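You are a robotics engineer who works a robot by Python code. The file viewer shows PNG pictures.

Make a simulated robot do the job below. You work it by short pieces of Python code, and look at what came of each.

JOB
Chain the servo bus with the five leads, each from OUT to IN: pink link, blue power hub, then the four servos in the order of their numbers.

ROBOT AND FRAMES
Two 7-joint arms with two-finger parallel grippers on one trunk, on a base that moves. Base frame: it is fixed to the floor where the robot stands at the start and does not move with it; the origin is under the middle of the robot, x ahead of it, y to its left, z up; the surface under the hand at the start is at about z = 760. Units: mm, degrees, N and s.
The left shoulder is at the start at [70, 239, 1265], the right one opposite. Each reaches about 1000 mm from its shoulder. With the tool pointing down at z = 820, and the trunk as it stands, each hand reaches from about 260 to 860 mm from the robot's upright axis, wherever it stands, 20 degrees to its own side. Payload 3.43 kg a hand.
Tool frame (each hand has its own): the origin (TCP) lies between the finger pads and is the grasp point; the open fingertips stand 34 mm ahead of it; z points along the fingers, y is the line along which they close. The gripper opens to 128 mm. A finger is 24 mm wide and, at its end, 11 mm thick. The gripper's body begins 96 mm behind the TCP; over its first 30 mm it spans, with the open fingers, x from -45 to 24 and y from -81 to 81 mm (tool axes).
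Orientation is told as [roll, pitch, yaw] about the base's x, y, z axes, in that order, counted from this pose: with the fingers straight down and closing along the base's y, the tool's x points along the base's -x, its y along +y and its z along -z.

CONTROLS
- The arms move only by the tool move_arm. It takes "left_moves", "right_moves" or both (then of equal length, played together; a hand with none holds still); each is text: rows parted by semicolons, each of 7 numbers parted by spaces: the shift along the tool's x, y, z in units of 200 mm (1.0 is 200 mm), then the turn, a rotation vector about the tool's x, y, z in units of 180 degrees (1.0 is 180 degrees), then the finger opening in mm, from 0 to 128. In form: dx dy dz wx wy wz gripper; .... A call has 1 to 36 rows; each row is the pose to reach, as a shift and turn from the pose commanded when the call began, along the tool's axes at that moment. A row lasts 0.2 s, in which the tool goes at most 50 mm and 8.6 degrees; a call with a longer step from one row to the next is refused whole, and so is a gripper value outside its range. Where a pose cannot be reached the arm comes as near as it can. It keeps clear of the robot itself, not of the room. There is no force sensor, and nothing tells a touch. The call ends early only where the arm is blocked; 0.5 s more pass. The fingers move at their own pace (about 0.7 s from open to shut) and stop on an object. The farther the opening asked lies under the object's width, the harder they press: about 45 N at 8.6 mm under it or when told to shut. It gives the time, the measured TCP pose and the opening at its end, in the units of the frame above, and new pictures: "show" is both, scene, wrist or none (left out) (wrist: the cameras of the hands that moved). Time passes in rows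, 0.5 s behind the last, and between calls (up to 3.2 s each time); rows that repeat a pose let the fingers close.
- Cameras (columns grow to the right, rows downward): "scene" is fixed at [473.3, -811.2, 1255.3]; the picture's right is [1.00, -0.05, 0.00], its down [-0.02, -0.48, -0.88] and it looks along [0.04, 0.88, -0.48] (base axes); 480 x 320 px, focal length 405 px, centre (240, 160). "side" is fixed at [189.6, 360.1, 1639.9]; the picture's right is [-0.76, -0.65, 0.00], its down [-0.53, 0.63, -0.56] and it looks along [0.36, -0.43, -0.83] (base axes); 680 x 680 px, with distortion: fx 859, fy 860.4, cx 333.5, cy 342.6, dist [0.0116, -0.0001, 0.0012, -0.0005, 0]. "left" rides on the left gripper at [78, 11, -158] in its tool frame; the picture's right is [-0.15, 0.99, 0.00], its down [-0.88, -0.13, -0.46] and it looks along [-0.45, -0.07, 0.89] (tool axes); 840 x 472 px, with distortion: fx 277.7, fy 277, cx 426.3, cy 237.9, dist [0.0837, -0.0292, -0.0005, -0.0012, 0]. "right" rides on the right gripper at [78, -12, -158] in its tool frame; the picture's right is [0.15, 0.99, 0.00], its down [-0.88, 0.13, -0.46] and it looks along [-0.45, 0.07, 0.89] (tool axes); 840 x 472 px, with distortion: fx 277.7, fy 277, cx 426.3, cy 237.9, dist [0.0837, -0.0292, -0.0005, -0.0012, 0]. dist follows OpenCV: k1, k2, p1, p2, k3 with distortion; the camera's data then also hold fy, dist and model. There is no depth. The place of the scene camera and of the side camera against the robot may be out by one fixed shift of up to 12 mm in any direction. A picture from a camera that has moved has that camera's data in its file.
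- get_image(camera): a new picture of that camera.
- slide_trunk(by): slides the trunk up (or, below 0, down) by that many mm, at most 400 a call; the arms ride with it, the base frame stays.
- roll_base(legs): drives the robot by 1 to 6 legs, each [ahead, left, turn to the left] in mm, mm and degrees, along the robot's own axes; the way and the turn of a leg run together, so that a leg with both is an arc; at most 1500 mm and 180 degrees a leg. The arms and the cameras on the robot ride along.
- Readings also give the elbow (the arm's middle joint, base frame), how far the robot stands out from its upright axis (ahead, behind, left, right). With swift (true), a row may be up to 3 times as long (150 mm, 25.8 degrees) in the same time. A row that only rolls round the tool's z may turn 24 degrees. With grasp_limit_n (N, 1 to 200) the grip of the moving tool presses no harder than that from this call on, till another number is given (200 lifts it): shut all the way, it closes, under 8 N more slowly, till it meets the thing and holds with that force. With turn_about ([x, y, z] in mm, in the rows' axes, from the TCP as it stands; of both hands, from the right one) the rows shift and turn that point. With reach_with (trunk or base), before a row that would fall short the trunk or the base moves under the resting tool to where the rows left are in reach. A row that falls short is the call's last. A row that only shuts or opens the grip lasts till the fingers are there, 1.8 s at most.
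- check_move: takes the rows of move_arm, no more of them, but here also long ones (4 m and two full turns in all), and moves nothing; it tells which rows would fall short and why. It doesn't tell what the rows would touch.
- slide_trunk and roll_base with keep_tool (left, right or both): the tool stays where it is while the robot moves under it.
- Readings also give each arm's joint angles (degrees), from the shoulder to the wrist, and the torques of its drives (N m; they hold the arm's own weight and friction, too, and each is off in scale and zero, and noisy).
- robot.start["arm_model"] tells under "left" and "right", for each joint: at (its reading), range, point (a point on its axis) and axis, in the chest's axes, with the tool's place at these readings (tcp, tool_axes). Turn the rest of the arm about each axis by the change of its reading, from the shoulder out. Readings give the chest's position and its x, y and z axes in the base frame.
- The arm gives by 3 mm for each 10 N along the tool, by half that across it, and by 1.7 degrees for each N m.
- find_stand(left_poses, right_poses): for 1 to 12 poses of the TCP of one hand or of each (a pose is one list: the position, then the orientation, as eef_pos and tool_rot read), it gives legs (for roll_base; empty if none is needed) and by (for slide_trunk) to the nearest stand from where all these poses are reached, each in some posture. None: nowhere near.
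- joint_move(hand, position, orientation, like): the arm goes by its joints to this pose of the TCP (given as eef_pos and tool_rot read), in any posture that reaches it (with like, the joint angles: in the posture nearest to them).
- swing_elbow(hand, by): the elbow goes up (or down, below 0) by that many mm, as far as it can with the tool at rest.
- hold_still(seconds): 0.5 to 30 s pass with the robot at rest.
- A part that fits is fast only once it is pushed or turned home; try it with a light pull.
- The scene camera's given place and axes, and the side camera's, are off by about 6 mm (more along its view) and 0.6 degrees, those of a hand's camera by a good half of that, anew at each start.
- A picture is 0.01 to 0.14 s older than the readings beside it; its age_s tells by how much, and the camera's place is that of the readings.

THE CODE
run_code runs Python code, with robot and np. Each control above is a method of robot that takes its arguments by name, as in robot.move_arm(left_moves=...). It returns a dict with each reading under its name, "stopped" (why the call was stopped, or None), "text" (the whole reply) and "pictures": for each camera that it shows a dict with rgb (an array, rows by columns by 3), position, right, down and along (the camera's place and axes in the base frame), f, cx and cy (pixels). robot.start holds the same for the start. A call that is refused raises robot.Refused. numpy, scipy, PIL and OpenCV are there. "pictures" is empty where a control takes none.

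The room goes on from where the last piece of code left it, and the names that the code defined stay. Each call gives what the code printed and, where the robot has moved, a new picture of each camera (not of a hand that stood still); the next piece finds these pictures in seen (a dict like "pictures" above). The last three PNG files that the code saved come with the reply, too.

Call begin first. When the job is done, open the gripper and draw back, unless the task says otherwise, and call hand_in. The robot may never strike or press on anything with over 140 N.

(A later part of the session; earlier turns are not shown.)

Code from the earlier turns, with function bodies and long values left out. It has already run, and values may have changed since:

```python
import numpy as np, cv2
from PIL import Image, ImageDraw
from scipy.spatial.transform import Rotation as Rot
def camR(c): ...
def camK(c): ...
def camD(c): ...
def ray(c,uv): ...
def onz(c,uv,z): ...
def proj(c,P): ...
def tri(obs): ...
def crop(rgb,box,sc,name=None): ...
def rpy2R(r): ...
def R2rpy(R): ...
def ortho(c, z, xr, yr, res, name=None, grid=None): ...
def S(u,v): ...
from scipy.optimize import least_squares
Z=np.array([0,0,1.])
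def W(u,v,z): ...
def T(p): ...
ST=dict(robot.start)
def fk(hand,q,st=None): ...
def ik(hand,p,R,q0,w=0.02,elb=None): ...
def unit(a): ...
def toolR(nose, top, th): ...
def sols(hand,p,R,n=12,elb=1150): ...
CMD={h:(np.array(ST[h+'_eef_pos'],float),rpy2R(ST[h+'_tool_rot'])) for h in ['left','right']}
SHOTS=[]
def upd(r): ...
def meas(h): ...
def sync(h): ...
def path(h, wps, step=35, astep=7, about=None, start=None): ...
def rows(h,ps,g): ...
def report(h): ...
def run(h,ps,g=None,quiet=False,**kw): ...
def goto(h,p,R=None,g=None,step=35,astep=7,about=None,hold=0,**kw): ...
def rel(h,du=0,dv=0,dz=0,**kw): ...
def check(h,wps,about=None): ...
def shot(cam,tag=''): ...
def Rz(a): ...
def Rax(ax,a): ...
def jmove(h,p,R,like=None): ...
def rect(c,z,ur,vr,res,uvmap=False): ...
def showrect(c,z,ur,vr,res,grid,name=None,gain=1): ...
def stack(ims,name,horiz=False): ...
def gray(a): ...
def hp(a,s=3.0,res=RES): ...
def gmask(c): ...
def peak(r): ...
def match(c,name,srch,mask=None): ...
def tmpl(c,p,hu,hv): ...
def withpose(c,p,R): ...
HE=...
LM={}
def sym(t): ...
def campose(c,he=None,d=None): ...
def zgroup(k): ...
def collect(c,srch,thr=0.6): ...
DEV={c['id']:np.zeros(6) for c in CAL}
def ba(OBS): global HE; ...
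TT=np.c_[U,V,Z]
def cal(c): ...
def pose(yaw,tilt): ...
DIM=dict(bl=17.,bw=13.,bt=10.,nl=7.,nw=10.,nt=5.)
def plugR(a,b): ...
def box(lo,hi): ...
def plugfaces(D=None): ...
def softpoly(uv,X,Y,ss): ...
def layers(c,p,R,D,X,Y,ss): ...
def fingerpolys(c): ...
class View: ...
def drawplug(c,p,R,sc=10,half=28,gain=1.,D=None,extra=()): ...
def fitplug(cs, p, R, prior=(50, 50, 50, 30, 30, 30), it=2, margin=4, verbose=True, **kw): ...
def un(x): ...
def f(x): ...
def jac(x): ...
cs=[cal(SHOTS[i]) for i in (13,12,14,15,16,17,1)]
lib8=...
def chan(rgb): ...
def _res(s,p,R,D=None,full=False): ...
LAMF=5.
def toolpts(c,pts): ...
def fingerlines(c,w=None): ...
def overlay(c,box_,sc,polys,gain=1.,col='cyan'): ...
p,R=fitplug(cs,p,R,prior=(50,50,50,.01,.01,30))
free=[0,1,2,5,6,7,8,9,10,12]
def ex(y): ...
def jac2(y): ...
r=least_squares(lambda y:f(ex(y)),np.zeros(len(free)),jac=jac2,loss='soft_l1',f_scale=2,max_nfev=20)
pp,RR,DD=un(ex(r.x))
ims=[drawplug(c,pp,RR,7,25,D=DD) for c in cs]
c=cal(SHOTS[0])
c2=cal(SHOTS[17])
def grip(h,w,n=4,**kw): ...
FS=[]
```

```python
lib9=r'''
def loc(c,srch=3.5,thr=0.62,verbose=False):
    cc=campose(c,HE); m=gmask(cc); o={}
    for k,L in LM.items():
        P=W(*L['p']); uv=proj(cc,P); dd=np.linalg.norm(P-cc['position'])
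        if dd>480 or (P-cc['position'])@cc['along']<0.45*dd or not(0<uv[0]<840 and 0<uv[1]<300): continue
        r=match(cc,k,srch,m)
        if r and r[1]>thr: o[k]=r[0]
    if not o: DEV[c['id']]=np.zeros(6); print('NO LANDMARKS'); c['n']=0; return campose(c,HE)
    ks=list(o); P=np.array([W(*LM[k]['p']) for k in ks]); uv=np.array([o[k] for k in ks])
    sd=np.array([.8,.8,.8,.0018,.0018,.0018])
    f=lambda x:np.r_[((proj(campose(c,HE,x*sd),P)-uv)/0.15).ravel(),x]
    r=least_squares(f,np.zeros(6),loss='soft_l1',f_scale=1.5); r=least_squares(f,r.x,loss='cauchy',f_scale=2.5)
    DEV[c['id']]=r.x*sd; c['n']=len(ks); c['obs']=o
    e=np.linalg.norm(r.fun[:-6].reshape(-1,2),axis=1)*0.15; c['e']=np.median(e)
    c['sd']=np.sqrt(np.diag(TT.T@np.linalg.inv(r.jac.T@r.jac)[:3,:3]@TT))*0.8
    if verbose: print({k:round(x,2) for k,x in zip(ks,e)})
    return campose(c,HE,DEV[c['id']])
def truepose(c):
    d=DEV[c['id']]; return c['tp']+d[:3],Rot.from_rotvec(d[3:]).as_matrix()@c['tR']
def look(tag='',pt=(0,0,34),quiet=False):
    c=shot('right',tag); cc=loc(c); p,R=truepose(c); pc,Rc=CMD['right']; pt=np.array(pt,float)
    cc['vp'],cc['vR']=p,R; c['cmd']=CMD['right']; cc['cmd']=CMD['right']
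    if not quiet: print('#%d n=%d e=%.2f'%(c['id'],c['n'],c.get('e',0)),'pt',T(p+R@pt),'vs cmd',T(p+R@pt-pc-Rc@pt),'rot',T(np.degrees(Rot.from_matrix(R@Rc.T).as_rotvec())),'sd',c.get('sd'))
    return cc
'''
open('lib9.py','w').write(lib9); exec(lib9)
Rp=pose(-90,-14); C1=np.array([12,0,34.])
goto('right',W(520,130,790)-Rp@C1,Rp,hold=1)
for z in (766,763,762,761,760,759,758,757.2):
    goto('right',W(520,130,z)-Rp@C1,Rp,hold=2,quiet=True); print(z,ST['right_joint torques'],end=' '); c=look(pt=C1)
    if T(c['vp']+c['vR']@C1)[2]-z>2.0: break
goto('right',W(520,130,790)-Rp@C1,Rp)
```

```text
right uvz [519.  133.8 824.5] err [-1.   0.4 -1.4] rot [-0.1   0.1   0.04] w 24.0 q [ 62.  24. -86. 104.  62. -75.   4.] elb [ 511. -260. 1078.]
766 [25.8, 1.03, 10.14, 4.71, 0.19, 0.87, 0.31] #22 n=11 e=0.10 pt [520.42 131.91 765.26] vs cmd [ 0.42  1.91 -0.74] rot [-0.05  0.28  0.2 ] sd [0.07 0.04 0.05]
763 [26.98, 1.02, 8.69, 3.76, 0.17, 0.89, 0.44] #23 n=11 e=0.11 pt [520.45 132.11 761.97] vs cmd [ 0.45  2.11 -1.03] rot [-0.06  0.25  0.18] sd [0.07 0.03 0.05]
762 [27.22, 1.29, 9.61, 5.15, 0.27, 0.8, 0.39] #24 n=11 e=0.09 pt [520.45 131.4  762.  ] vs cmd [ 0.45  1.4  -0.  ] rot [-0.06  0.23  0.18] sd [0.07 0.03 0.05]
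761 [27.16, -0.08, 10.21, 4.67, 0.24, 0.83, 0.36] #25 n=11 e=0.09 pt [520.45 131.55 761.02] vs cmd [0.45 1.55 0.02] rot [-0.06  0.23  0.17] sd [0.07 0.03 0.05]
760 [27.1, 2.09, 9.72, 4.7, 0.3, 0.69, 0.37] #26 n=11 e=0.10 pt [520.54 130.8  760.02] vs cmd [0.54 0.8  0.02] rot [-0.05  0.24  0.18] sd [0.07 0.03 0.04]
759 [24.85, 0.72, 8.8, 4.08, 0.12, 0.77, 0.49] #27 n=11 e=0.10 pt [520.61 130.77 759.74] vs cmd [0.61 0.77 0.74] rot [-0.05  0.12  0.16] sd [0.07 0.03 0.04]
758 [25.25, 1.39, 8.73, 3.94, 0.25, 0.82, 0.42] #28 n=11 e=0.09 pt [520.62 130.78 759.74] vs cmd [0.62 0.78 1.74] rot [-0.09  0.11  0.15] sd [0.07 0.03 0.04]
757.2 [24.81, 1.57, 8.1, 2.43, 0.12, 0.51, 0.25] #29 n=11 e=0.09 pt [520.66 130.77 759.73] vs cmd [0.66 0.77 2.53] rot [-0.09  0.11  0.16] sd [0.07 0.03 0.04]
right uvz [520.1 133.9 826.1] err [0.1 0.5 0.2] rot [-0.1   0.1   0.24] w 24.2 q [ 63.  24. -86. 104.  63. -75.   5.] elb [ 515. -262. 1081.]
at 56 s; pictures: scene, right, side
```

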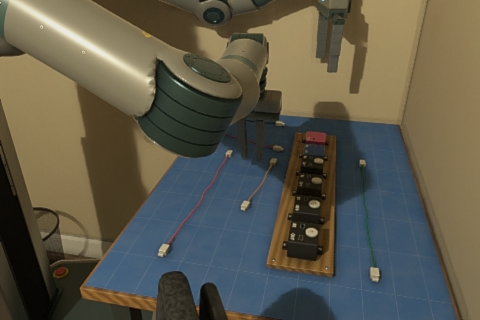

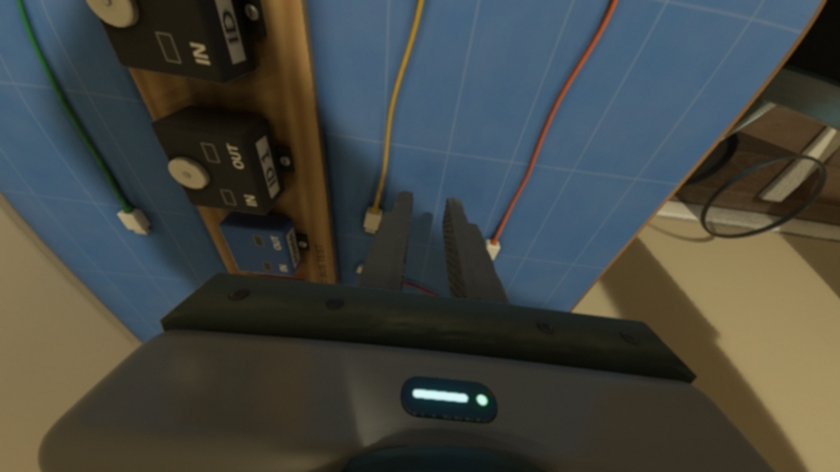

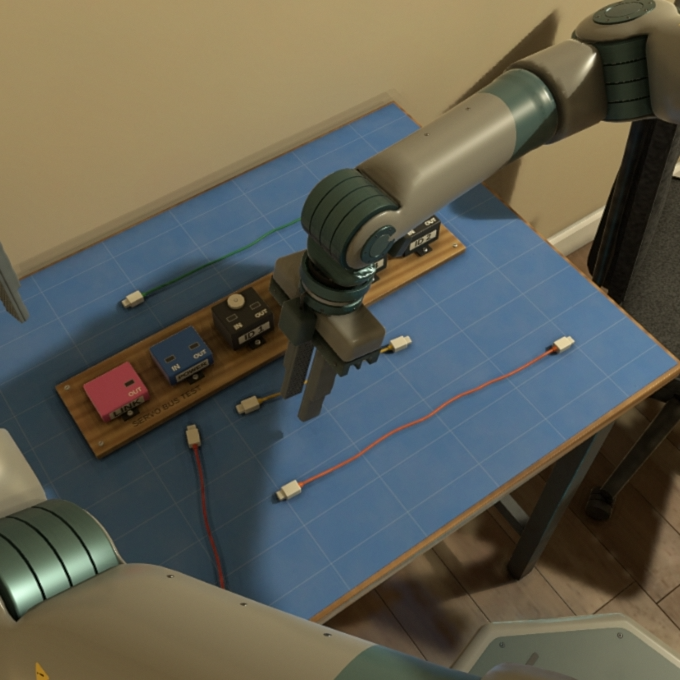

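```python
lib10=r'''
C1=np.array([12,0,34.]); TAB=759.78
def servo(p,R,pt=(0,0,34),tol=0.3,n=4,axes=(1,1,1),gain=0.9,rot=True):
    pt=np.array(pt,float); tgt=p+R@pt
    for i in range(n+1):
        c=look(pt=pt,quiet=True); e=T(tgt-c['vp']-c['vR']@pt)*axes
        er=Rot.from_matrix(R@c['vR'].T).as_rotvec()
        print('  servo #%d n=%d'%(c['id'],c['n']),'err',e,'rot',T(np.degrees(er)))
        if np.abs(e).max()<tol or i==n or c['n']<3: break
        if np.abs(e).max()>5: raise RuntimeError('servo error large')
        pc,Rc=CMD['right']; Rn=Rot.from_rotvec(er).as_matrix()@Rc if (rot and np.degrees(np.linalg.norm(er))>0.4) else Rc
        goto('right',pc+Rc@pt+W(*e)*gain-Rn@pt,Rn,hold=1,quiet=True)
    return c
def grasppose(pp,PR,th=76,gap=2.5,zc=TAB+0.7):
    a=PR[:,0].copy(); a[2]=0; a=unit(a); R=toolR(a,Z,th)
    c1=pp+a*(-gap-24*np.sin(np.radians(th))); c1[2]=zc
    return c1-R@C1,R
'''
open('lib10.py','w').write(lib10); exec(lib10)
PP,PR=W(567.14,188.3,764.7),plugR(W(0.16,0.987,0),Z)
gp,gR=grasppose(PP,PR)
goto('right',gp+Z*25,gR,g=26,hold=1)
c=servo(gp+Z*25,gR,tol=0.5)
goto('right',CMD['right'][0]-Z*22,hold=1,step=10)
c=servo(gp,gR)
p,R=fitplug([c],PP,PR,prior=(5,5,.05,.01,.01,10),margin=3)
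stack([drawplug(c,p,R,12,35,1.3,extra=fingerlines(c))],'a.png')
```

```text
right uvz [562.8 165.2 819.7] err [-0.8 -1.1 -1.7] rot [-0.08  0.11 -0.05] w 26.2 q [ 63.  19. -84.  94.  62. -74.   8.] elb [ 512. -225. 1079.]
  servo #30 n=15 err [0.32 0.01 1.69] rot [ 0.1  -0.2  -0.01]
  servo #31 n=15 err [-0.5  -0.6  -0.17] rot [ 0.06 -0.12 -0.01]
  servo #32 n=15 err [ 0.13  0.05 -0.32] rot [ 0.05 -0.12 -0.02]
right uvz [564.5 166.1 800. ] err [ 1.1  0.4 -0.7] rot [-0.08  0.11 -0.05] w 26.2 q [ 61.  19. -85.  93.  61. -73.   8.] elb [ 512. -227. 1066.]
  servo #33 n=13 err [-0.06  0.11 -3.08] rot [ 0.07 -0.17 -0.01]
  servo #34 n=13 err [ 1.1   0.72 -1.06] rot [ 0.08 -0.16 -0.01]
  servo #35 n=13 err [ 0.11  0.44 -0.05] rot [ 0.1  -0.16 -0.01]
  servo #36 n=13 err [-0.68 -0.08  0.22] rot [ 0.08 -0.15 -0.03]
  servo #37 n=13 err [-0.74 -0.23  0.07] rot [ 0.09 -0.14 -0.02]
plug [567.3  188.54 764.69] a [ 0.18  0.98 -0.  ] b [-0.  0.  1.] x [ 0.26 -0.12 -0.01 -0.    0.   -0.98] rms 1.98 sd [0.1  0.06 0.05 0.01 0.01 0.27]
at 61 s; pictures: scene, right, side, a.png
```

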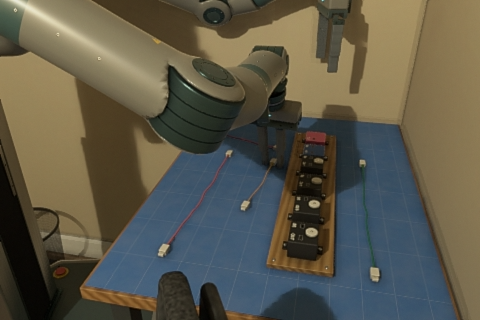

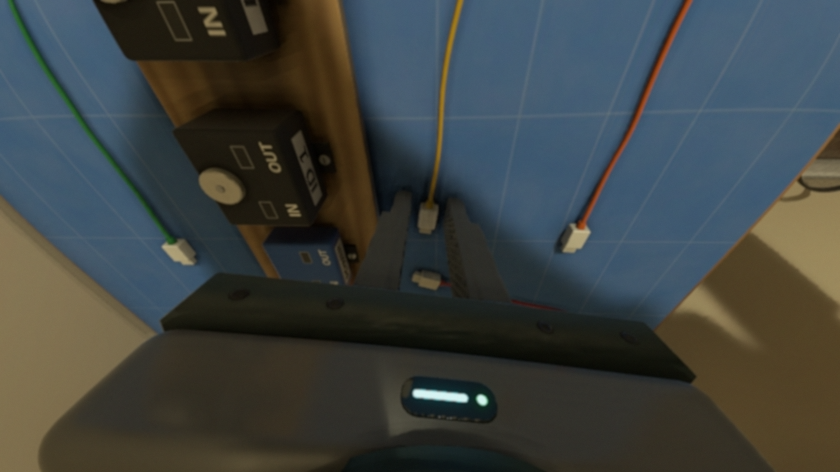

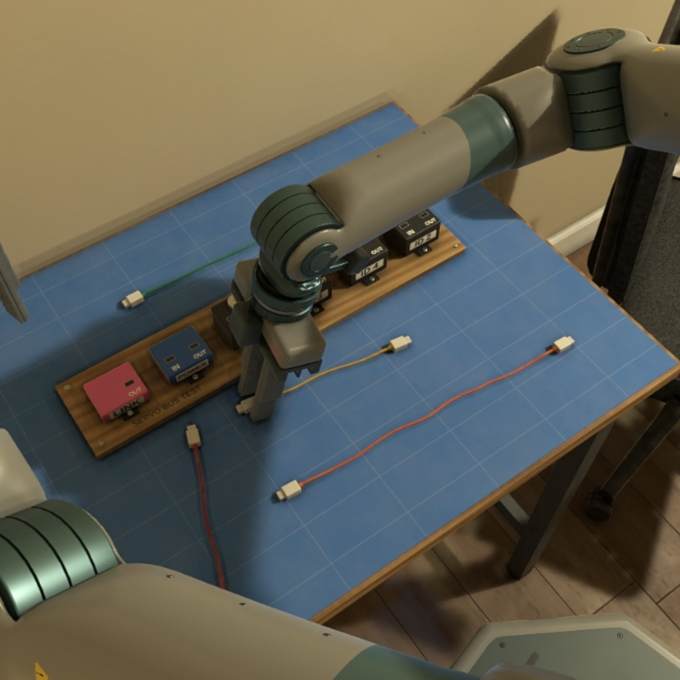

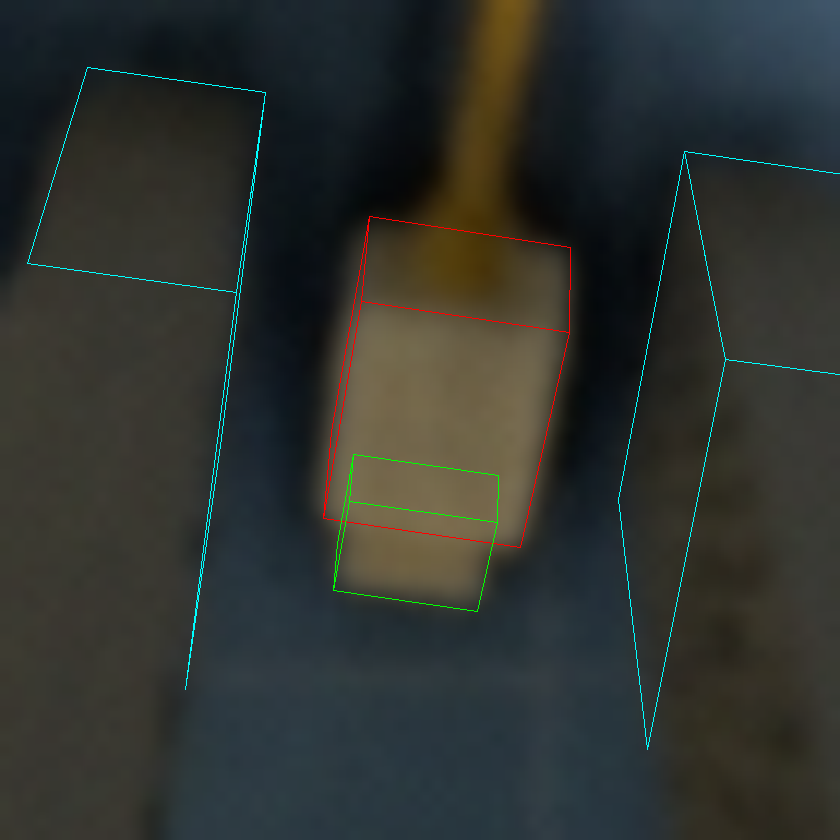

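```python
lib11=r'''
def intool(c,p,R): return c['vR'].T@(p-c['vp']),c['vR'].T@R
def inworld(c,G): return c['vp']+c['vR']@G[0],c['vR']@G[1]
def descr(G):
    p,R=G; a=R[:,0]
    c2=R.T@(np.array([-12,0,34])-p); c1=R.T@(C1-p)
    print('in hand: pos',p,'th %.2f'%np.degrees(np.arctan2(-a[0],a[2])),'a_y %.2f b_y %.2f'%(np.degrees(np.arcsin(a[1])),np.degrees(np.arcsin(R[1,2]))),'C2(a,w,b)',c2,'C1',c1)
'''
open('lib11.py','w').write(lib11); exec(lib11)
G0=intool(c,p,R); descr(G0)
run('right',[CMD['right']]*6,[22,18,15,12,6,0])
grip('right',0,3)
c=look()
p,R=fitplug([c],*inworld(c,G0),prior=(5,5,.05,.01,.01,10),margin=3)
G1=intool(c,p,R); descr(G1)
i1=drawplug(c,p,R,10,35,1.3,extra=fingerlines(c))
goto('right',CMD['right'][0]+Z*40,step=12,hold=1)
c=look()
p,R=fitplug([c],*inworld(c,G1),prior=(5,5,.05,.01,.01,10),margin=3)
G2=intool(c,p,R); descr(G2)
stack([i1,drawplug(c,p,R,10,35,1.3,extra=fingerlines(c))],'a.png',True)
```

```text
in hand: pos [-13.98   0.57  36.04] th 76.11 a_y -1.00 b_y 0.12 C2(a,w,b) [-2.4  -0.62  1.5 ] C1 [-25.7   -1.01  -4.26]
right uvz [564.3 166.9 796.7] err [ 0.5  0.1 -0.5] rot [-0.1   0.02  0.02] w 11.9 q [ 61.  19. -85.  92.  60. -73.   7.] elb [ 510. -227. 1065.]
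right uvz [564.  166.5 797.9] err [ 0.2 -0.2  0.7] rot [-0.1   0.02  0.12] w 11.9 q [ 61.  19. -85.  92.  60. -73.   8.] elb [ 512. -223. 1063.]
#38 n=13 e=0.11 pt [564.91 174.93 763.34] vs cmd [-0.23  0.05 -0.84] rot [-0.1   0.02  0.04] sd [0.04 0.03 0.05]
plug [566.31 192.42 761.2 ] a [0.17 0.99 0.  ] b [-0.  0.  1.] x [ 3.41  0.9  -3.52  0.    0.    0.51] rms 9.56 sd [0.82 0.11 1.03 0.01 0.01 0.37]
in hand: pos [-16.46   1.4   40.28] th 76.11 a_y -0.49 b_y 0.12 C2(a,w,b) [-5.83 -1.46  5.02] C1 [-29.13  -1.65  -0.74]
right uvz [563.7 166.9 837.5] err [-0.1  0.2  0.3] rot [-0.2   0.03  0.12] w 11.9 q [ 64.  19. -84.  96.  63. -76.   9.] elb [ 519. -225. 1086.]
#39 n=16 e=0.07 pt [564.84 175.33 804.24] vs cmd [-0.3   0.45  0.06] rot [-0.13 -0.01  0.01] sd [0.05 0.05 0.05]
plug [565.96 192.55 802.04] a [ 0.18  0.98 -0.  ] b [-0.  0.  1.] x [-0.31  0.25 -0.05  0.    0.   -0.56] rms 6.10 sd [0.13 0.06 0.11 0.01 0.01 0.45]
in hand: pos [-16.15   1.65  40.25] th 76.11 a_y -1.05 b_y 0.12 C2(a,w,b) [-5.5  -1.76  5.07] C1 [-28.79  -2.18  -0.7 ]
at 65 s; pictures: scene, right, side, a.png
```

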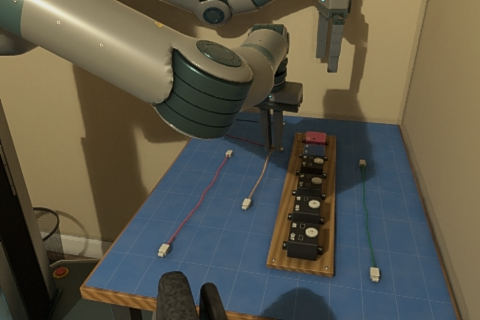

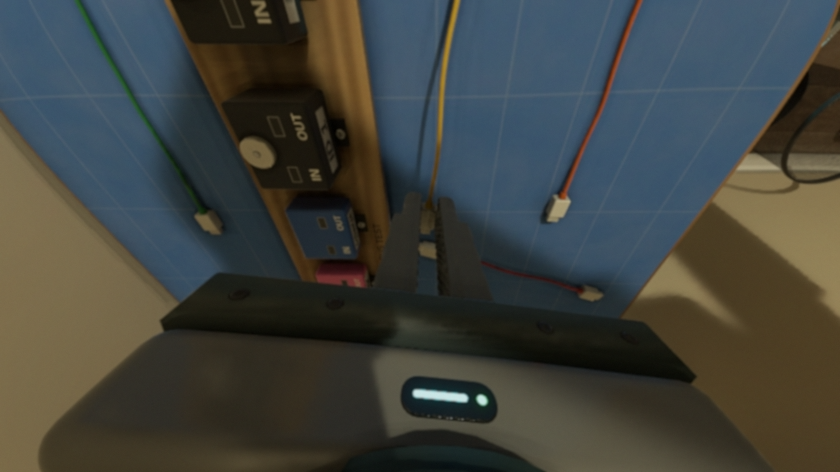

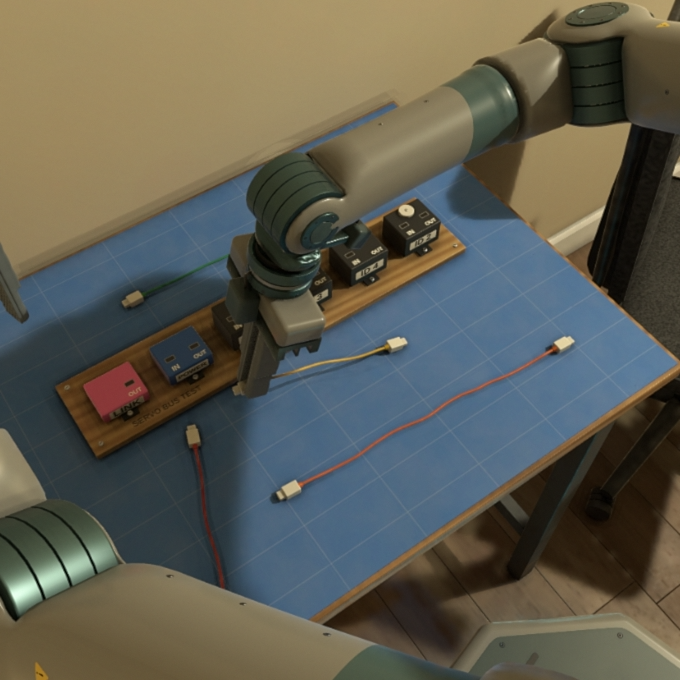

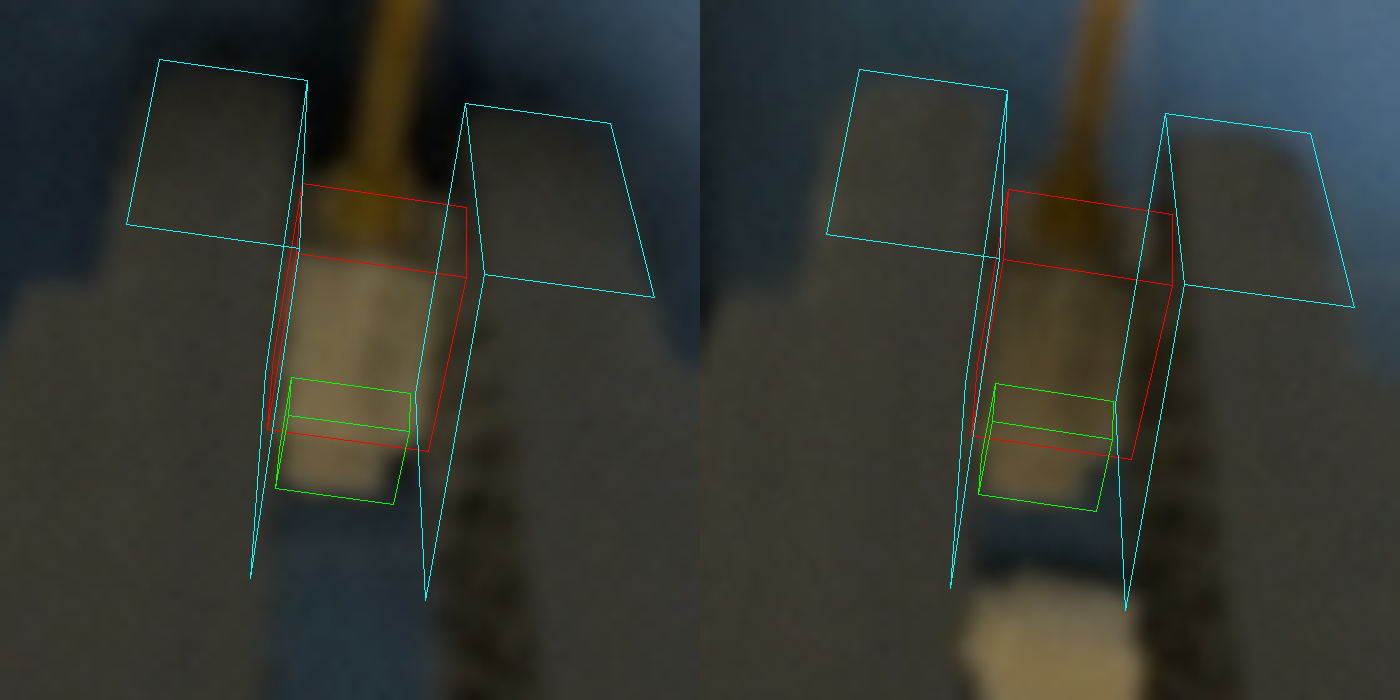

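```python
goto('right',W(520,130,985),step=20,hold=2)
c=look(); cs_=shot('side'); csc=shot('scene')
crop(cs_['rgb'],(180,150,480,450),3,'a.png'); crop(csc['rgb'],(160,20,360,240),4,'b.png')
```

```text
right uvz [519.4 130.4 985.5] err [-0.6  0.4  0.5] rot [-0.1   0.02  0.12] w 11.9 q [ 74.  24. -78. 114.  74. -88.  21.] elb [ 545. -259. 1158.]
#40 n=18 e=0.10 pt [520.84 138.96 952.26] vs cmd [-0.47  0.84  0.25] rot [-0.04 -0.03  0.07] sd [0.22 0.21 0.13]
at 68 s; pictures: scene, right, side, a.png, b.png
```

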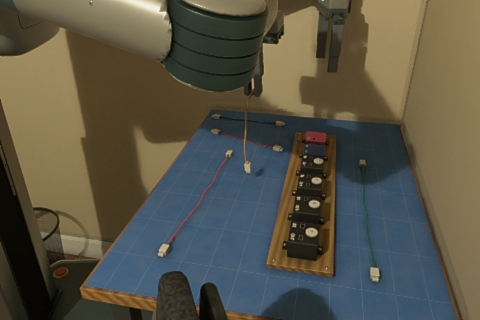

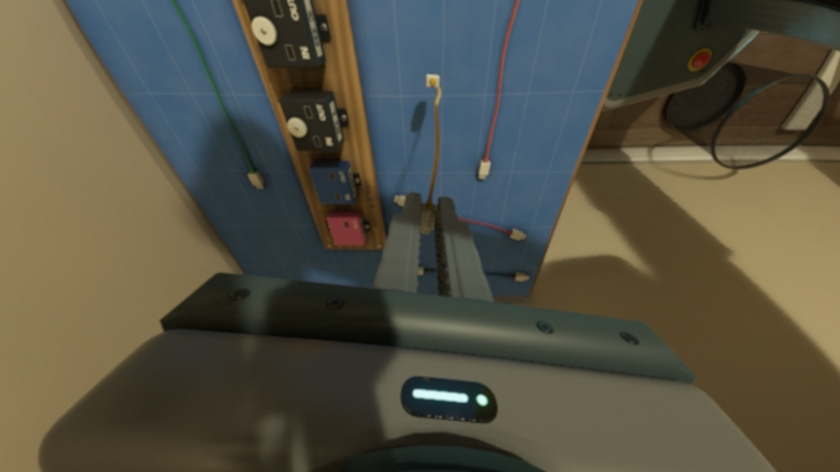

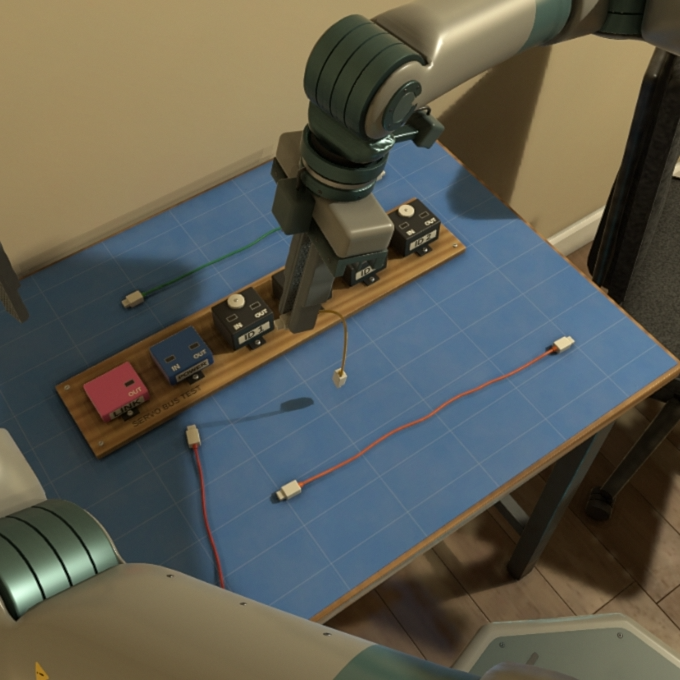

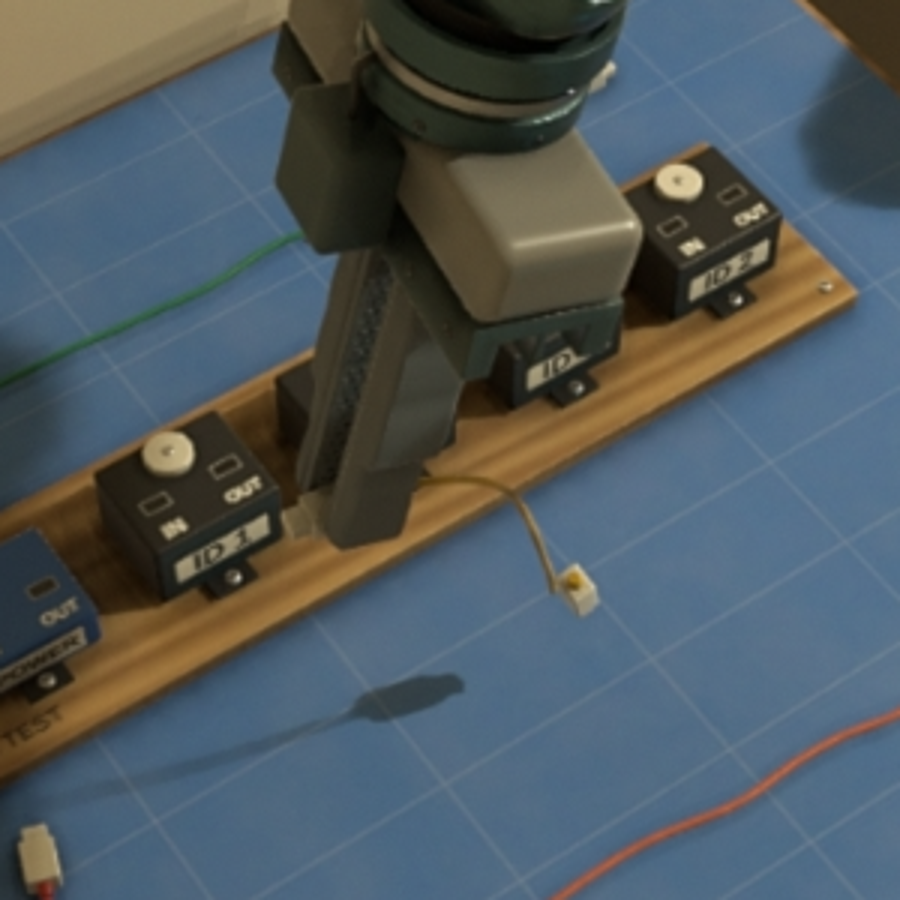

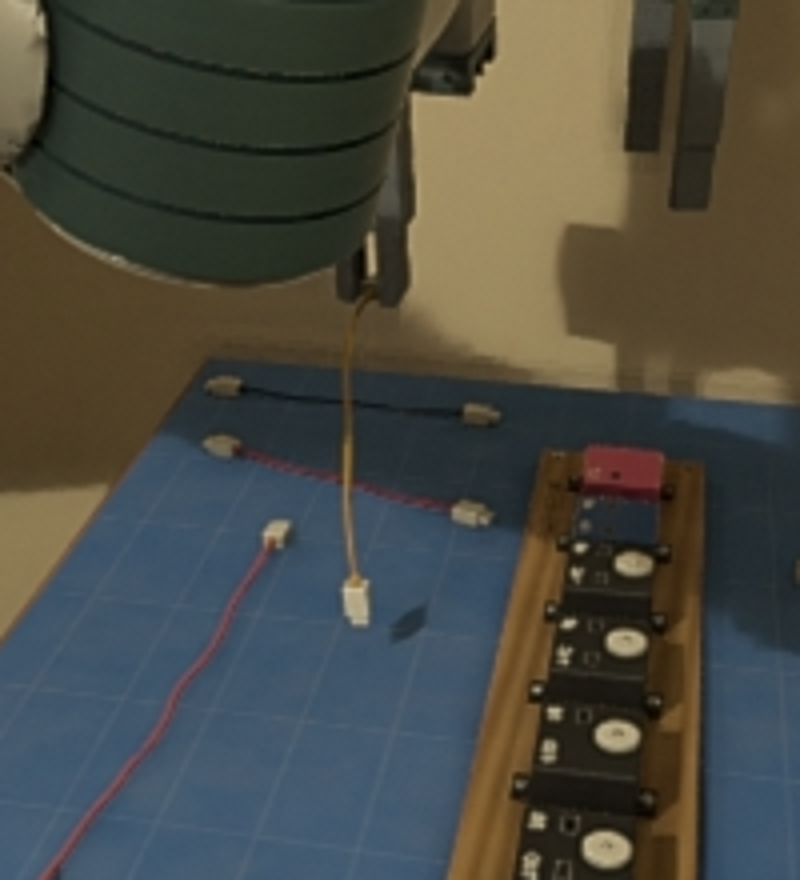

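```python
TIP=np.array([0,0,34.])
def gotip(p,R,**kw): return goto('right',np.array(p)-R@TIP,R,about=TIP,**kw)
gotip(W(540,140,960),pose(0,0),astep=5)
gotip(W(580,200,950),pose(0,40),astep=5)
gotip(W(610,270,930),pose(0,76),astep=4,step=20,hold=5)
c=look(); cs_=shot('side'); csc=shot('scene'); cl=shot('left')
crop(cl['rgb'],(150,0,450,230),4,'a.png'); crop(csc['rgb'],(220,20,420,200),5,'b.png')
```

```text
right uvz [541.4 141.2 993.6] err [ 1.4  1.2 -0.4] rot [-0.    0.1   0.11] w 11.9 q [ 83.  17. -86. 102.  84. -93. -81.] elb [ 555. -198. 1218.]
right uvz [559.  201.1 976.7] err [0.8 1.1 0.7] rot [0.08 0.   0.08] w 11.9 q [  86.    4. -102.  109.   47. -100.  -59.] elb [ 542. -100. 1224.]
right uvz [576.  270.8 937.6] err [-1.   0.8 -0.6] rot [-0.24 -0.    0.24] w 11.9 q [  80.  -14. -124.   90.   20. -111.  -49.] elb [ 481.   13. 1175.]
#43 n=5 e=0.08 pt [608.96 270.33 929.44] vs cmd [-1.04  0.33 -0.56] rot [-0.19 -0.04  0.1 ] sd [0.31 0.35 0.26]
at 83 s; pictures: scene, right, side, a.png, b.png
```

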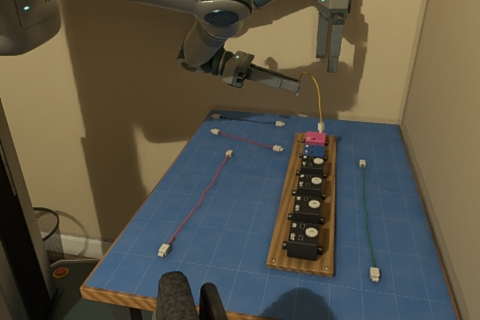

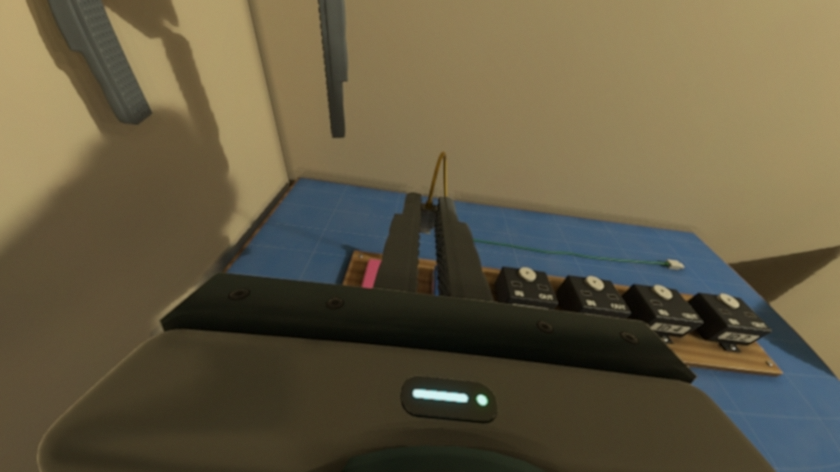

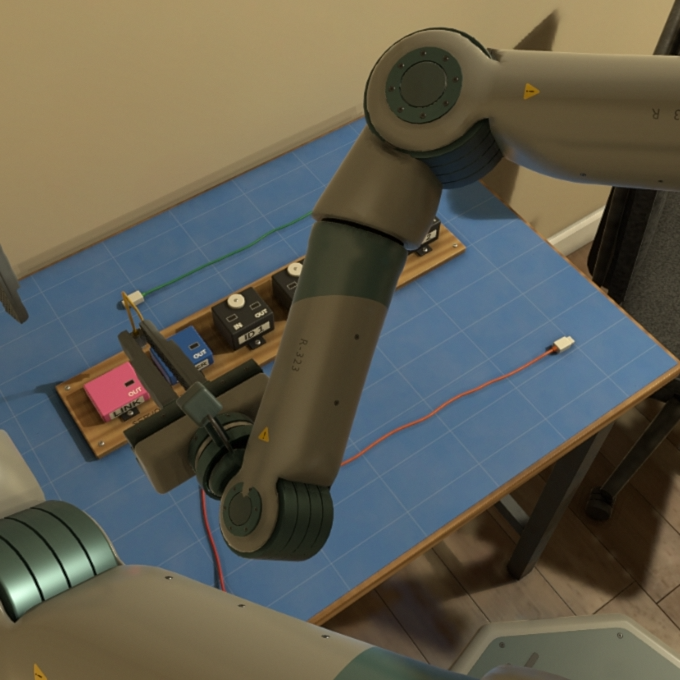

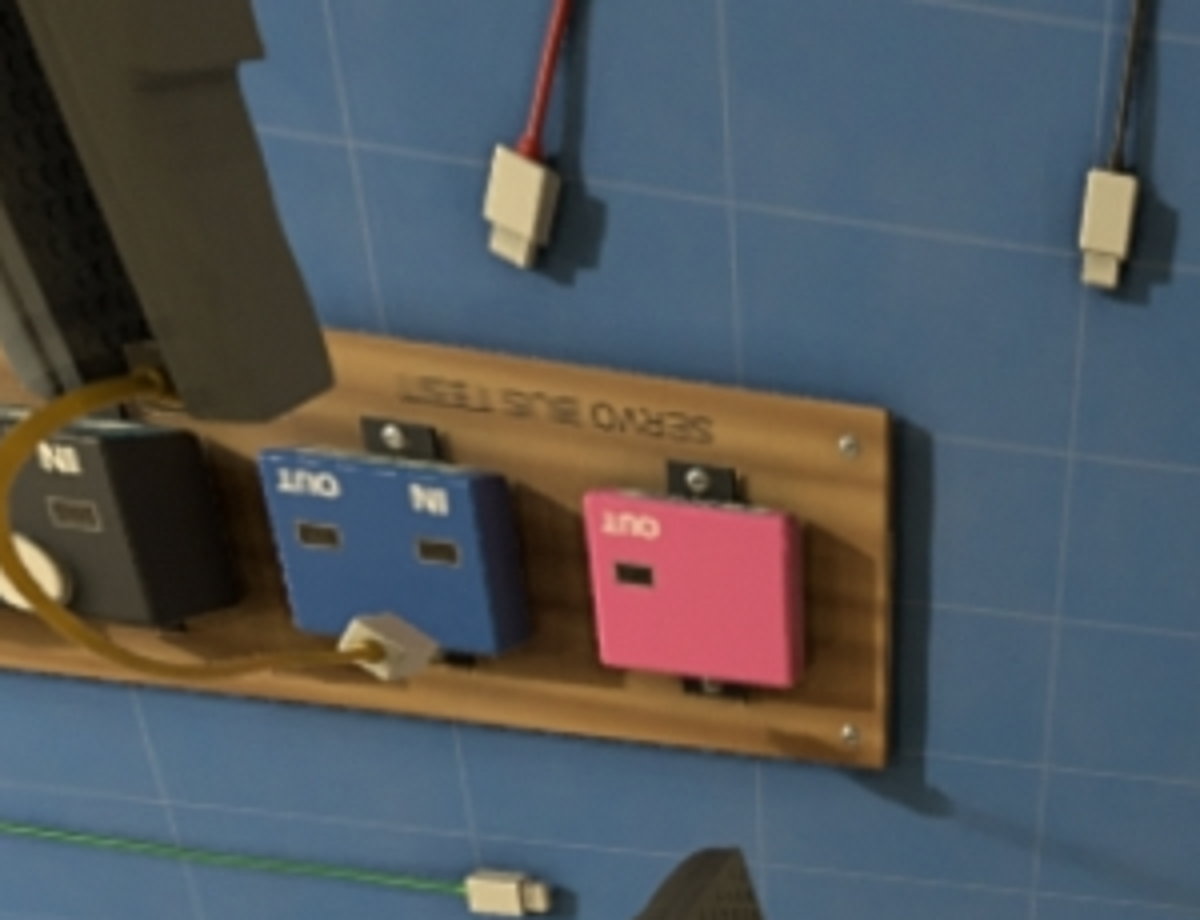

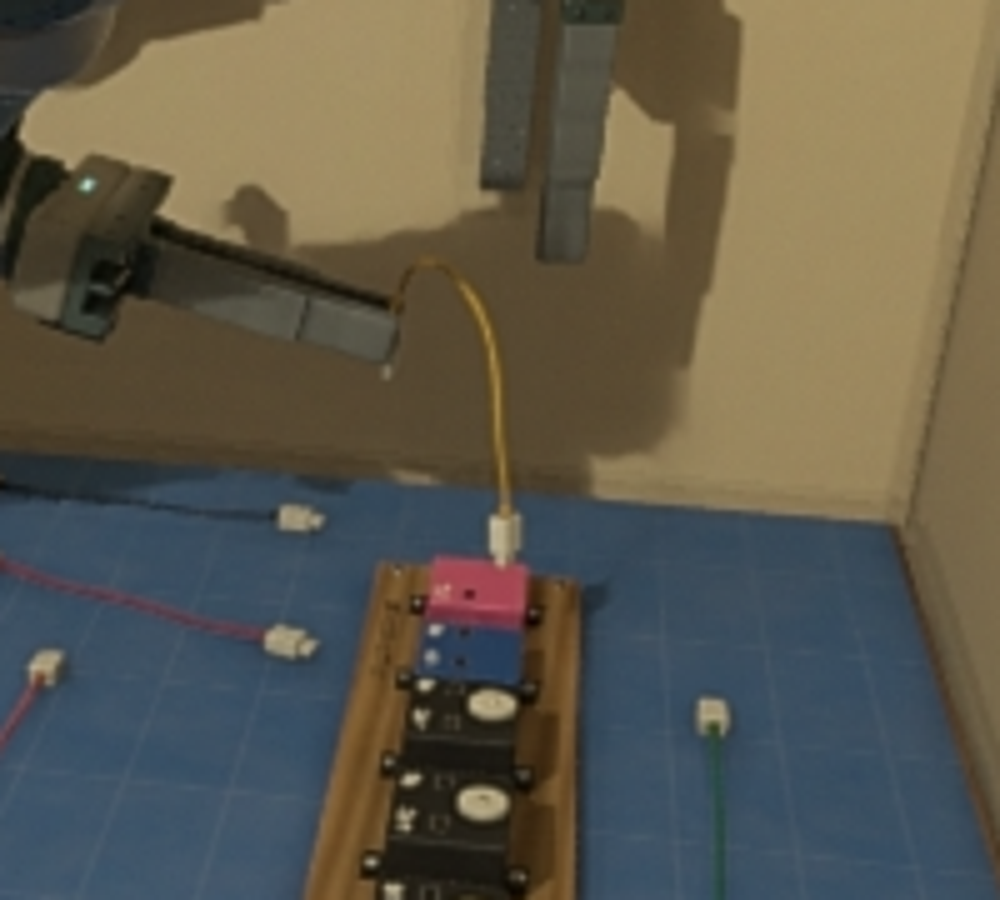

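```python
c=cal(SHOTS[40]); crop(c['rgb'],(560,60,840,260),4,'a.png')
for uv in [(600,163),(700,162),(800,160)]:
    print('baseboard top?',uv,[T(onz(c,uv,z)).round() for z in (0,80)])
c=cal(SHOTS[43]); 
c2=cal(SHOTS[12]); crop(c2['rgb'],(600,160,840,340),4,'b.png')
c3=SHOTS[46]; print(c3['cam']); crop(c3['rgb'],(380,0,700,340),3,'c.png')
print(T(fk('left',ST['left_joint angles'])[2]))
```

```text
baseboard top? (600, 163) [array([-157.,  575.,    0.]), array([-109.,  535.,   80.])]
baseboard top? (700, 162) [array([-537.,  578.,    0.]), array([-462.,  538.,   80.])]
baseboard top? (800, 160) [array([-910.,  571.,    0.]), array([-809.,  532.,   80.])]
left
[[  26.57  177.99 1264.97]
 [   7.21  251.69 1264.86]
 [ 103.57  313.91 1206.86]
 [ 349.18  447.54 1093.83]
 [ 458.88  452.92 1118.48]
 [ 662.53  423.29 1218.76]
 [ 662.62  423.44 1163.75]]
at 83 s; pictures: a.png, b.png, c.png
```

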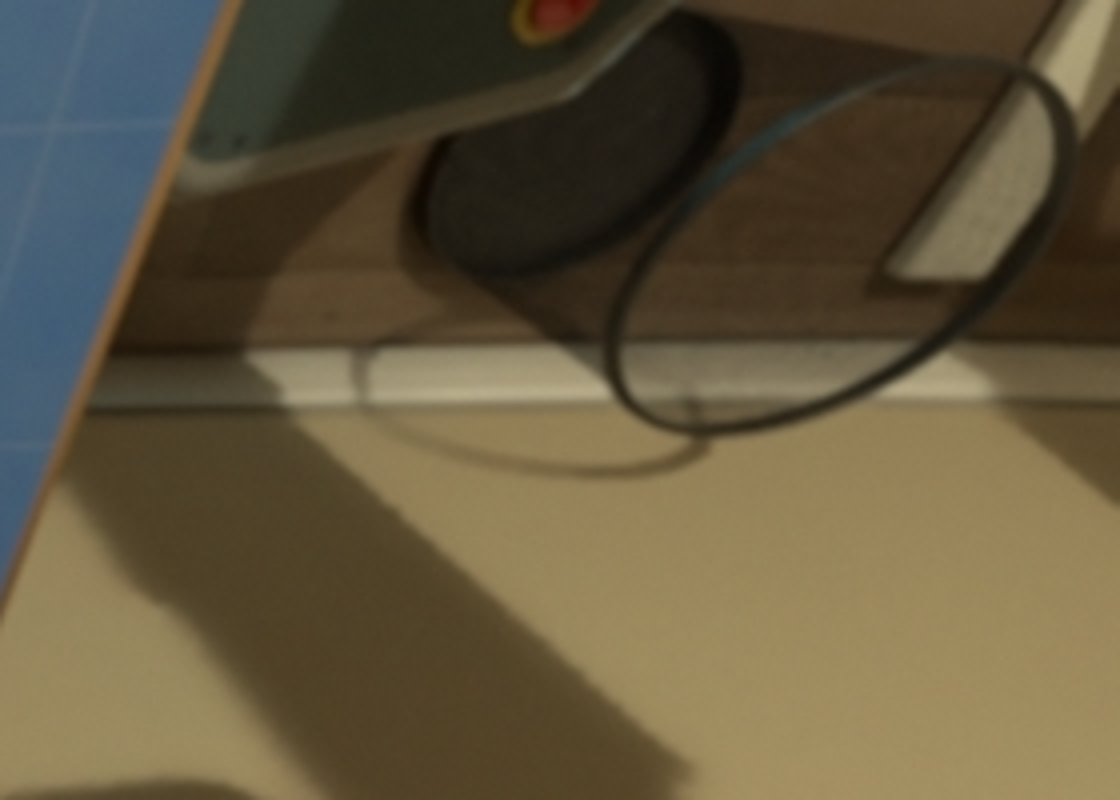

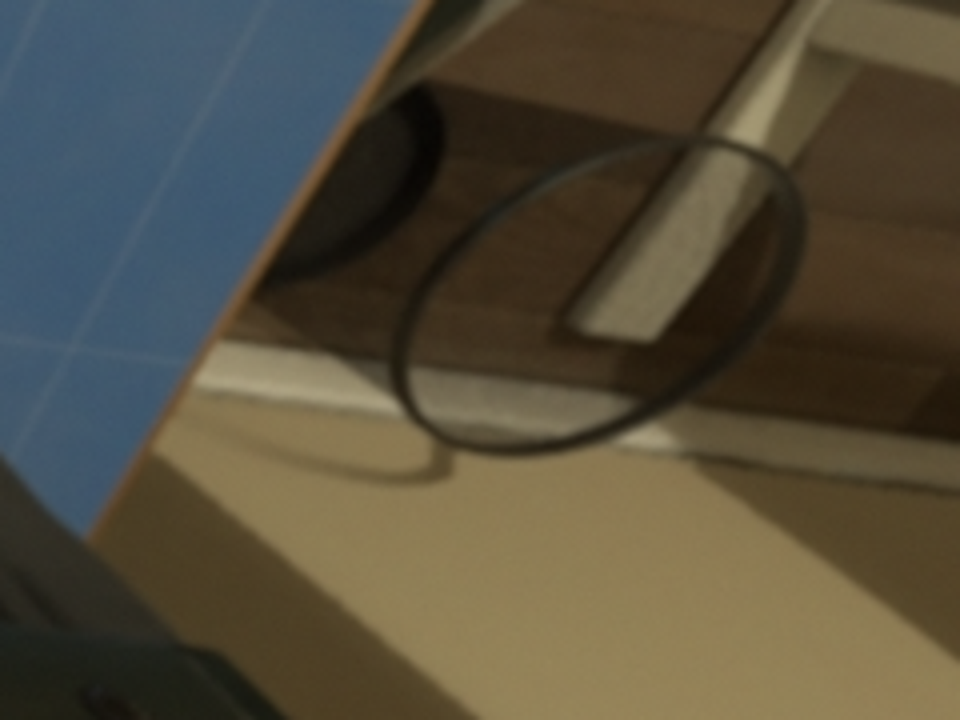

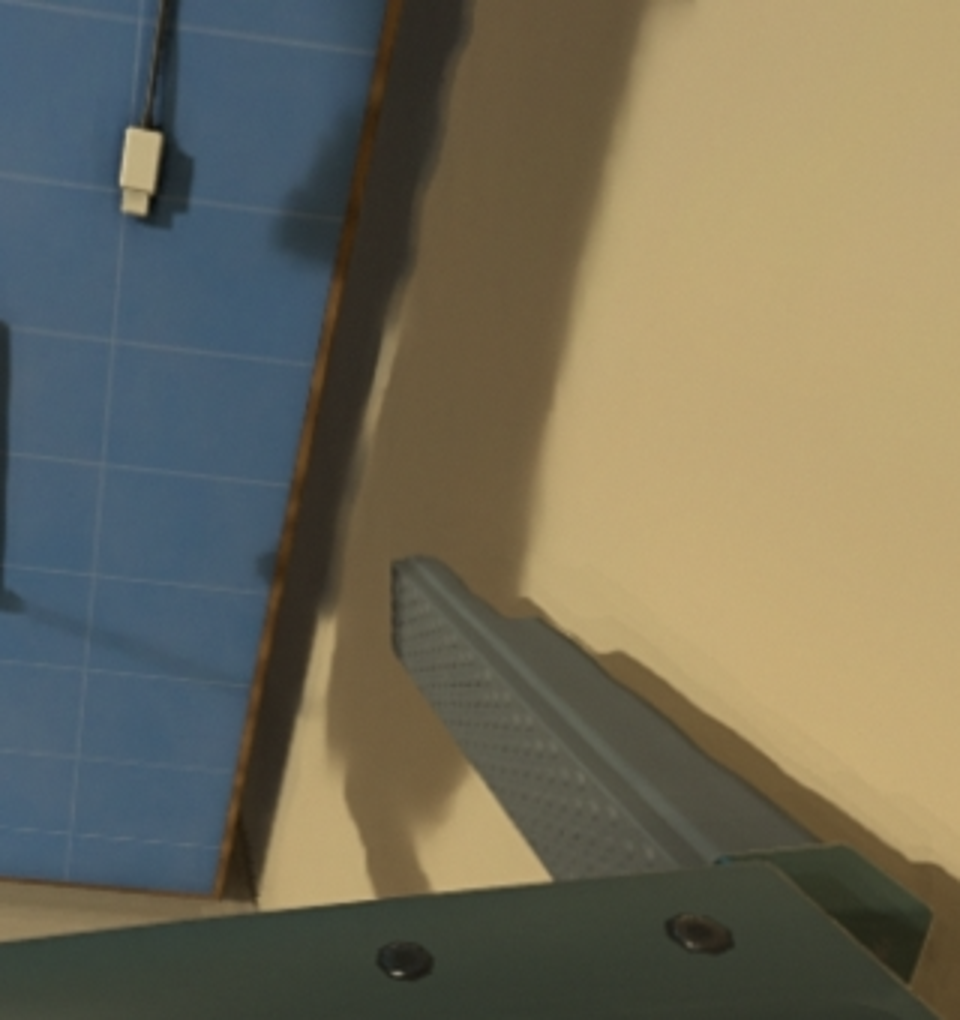

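```python
for uv in [(600,147),(700,146),(800,145.5)]: print(T(onz(cal(SHOTS[40]),uv,0)).round())
def armpts(h,q):
    t,R,pts=fk(h,q)
    g=[t+R@np.array(x) for x in [(0,75,34),(0,-75,34),(24,100,-96),(24,-100,-96),(-45,100,-96),(-45,-100,-96),(24,100,-150),(24,-100,-150),(100,0,-160)]]
    return t,R,pts,np.array(g)
qa=np.array(ST['left_joint angles'])
WPs=[qa,np.array([50,6,-20,95,25,-112,20.]),np.array([20,2,-5,125,8,-110,10.]),np.array([-25,2,0,135,0,-100,5.])]
for a,b in zip(WPs[:-1],WPs[1:]):
    for k in np.linspace(0,1,5):
        t,R,pts,g=armpts('left',a+(b-a)*k)
        print('tcp',T(t).round(),'elb',T(pts[3]).round(),'wr',T(pts[5]).round(),'grip vmax %.0f zmin %.0f umax %.0f'%(T(g)[:,1].max(),g[:,2].min(),T(g)[:,0].max()),'zt',T(R[:,2]))
    print()
```

```text
[-130.  506.    0.]
[-498.  511.    0.]
[-864.  511.    0.]
tcp [663. 424. 983.] elb [ 349.  448. 1094.] wr [ 663.  423. 1219.] grip vmax 532 zmin 949 umax 732 zt [ 0.  0. -1.]
tcp [673. 387. 991.] elb [ 348.  429. 1073.] wr [ 647.  387. 1225.] grip vmax 494 zmin 955 umax 725 zt [ 0.11 -0.   -0.99]
tcp [ 679.  353. 1003.] elb [ 345.  411. 1053.] wr [ 626.  357. 1233.] grip vmax 460 zmin 966 umax 715 zt [ 0.22 -0.02 -0.97]
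tcp [ 681.  324. 1018.] elb [ 341.  392. 1033.] wr [ 601.  334. 1240.] grip vmax 433 zmin 981 umax 700 zt [ 0.34 -0.04 -0.94]
tcp [ 678.  301. 1037.] elb [ 334.  372. 1014.] wr [ 572.  316. 1248.] grip vmax 412 zmin 999 umax 699 zt [ 0.45 -0.06 -0.89]

tcp [ 678.  301. 1037.] elb [ 334.  372. 1014.] wr [ 572.  316. 1248.] grip vmax 412 zmin 999 umax 699 zt [ 0.45 -0.06 -0.89]
tcp [ 650.  303. 1007.] elb [302. 358. 971.] wr [ 535.  319. 1213.] grip vmax 414 zmin 968 umax 672 zt [ 0.49 -0.07 -0.87]
tcp [616. 311. 980.] elb [264. 342. 933.] wr [ 493.  323. 1181.] grip vmax 422 zmin 942 umax 642 zt [ 0.52 -0.06 -0.85]
tcp [576. 323. 956.] elb [222. 325. 900.] wr [ 446.  329. 1153.] grip vmax 432 zmin 918 umax 606 zt [ 0.55 -0.02 -0.83]
tcp [530. 339. 935.] elb [176. 308. 874.] wr [ 395.  333. 1129.] grip vmax 445 zmin 899 umax 565 zt [ 0.57  0.03 -0.82]

tcp [530. 339. 935.] elb [176. 308. 874.] wr [ 395.  333. 1129.] grip vmax 445 zmin 899 umax 565 zt [ 0.57  0.03 -0.82]
tcp [465. 337. 859.] elb [ 98. 288. 847.] wr [ 352.  329. 1066.] grip vmax 442 zmin 822 umax 500 zt [ 0.48  0.03 -0.88]
tcp [389. 333. 796.] elb [ 17. 268. 836.] wr [ 299.  322. 1014.] grip vmax 437 zmin 759 umax 423 zt [ 0.38  0.04 -0.92]
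tcp [304. 327. 748.] elb [-64. 247. 841.] wr [240. 314. 974.] grip vmax 430 zmin 712 umax 350 zt [ 0.27  0.06 -0.96]
tcp [214. 320. 715.] elb [-143.  227.  863.] wr [176. 303. 947.] grip vmax 422 zmin 681 umax 273 zt [ 0.16  0.07 -0.98]
at 83 s; pictures: none, as the robot has not moved
```

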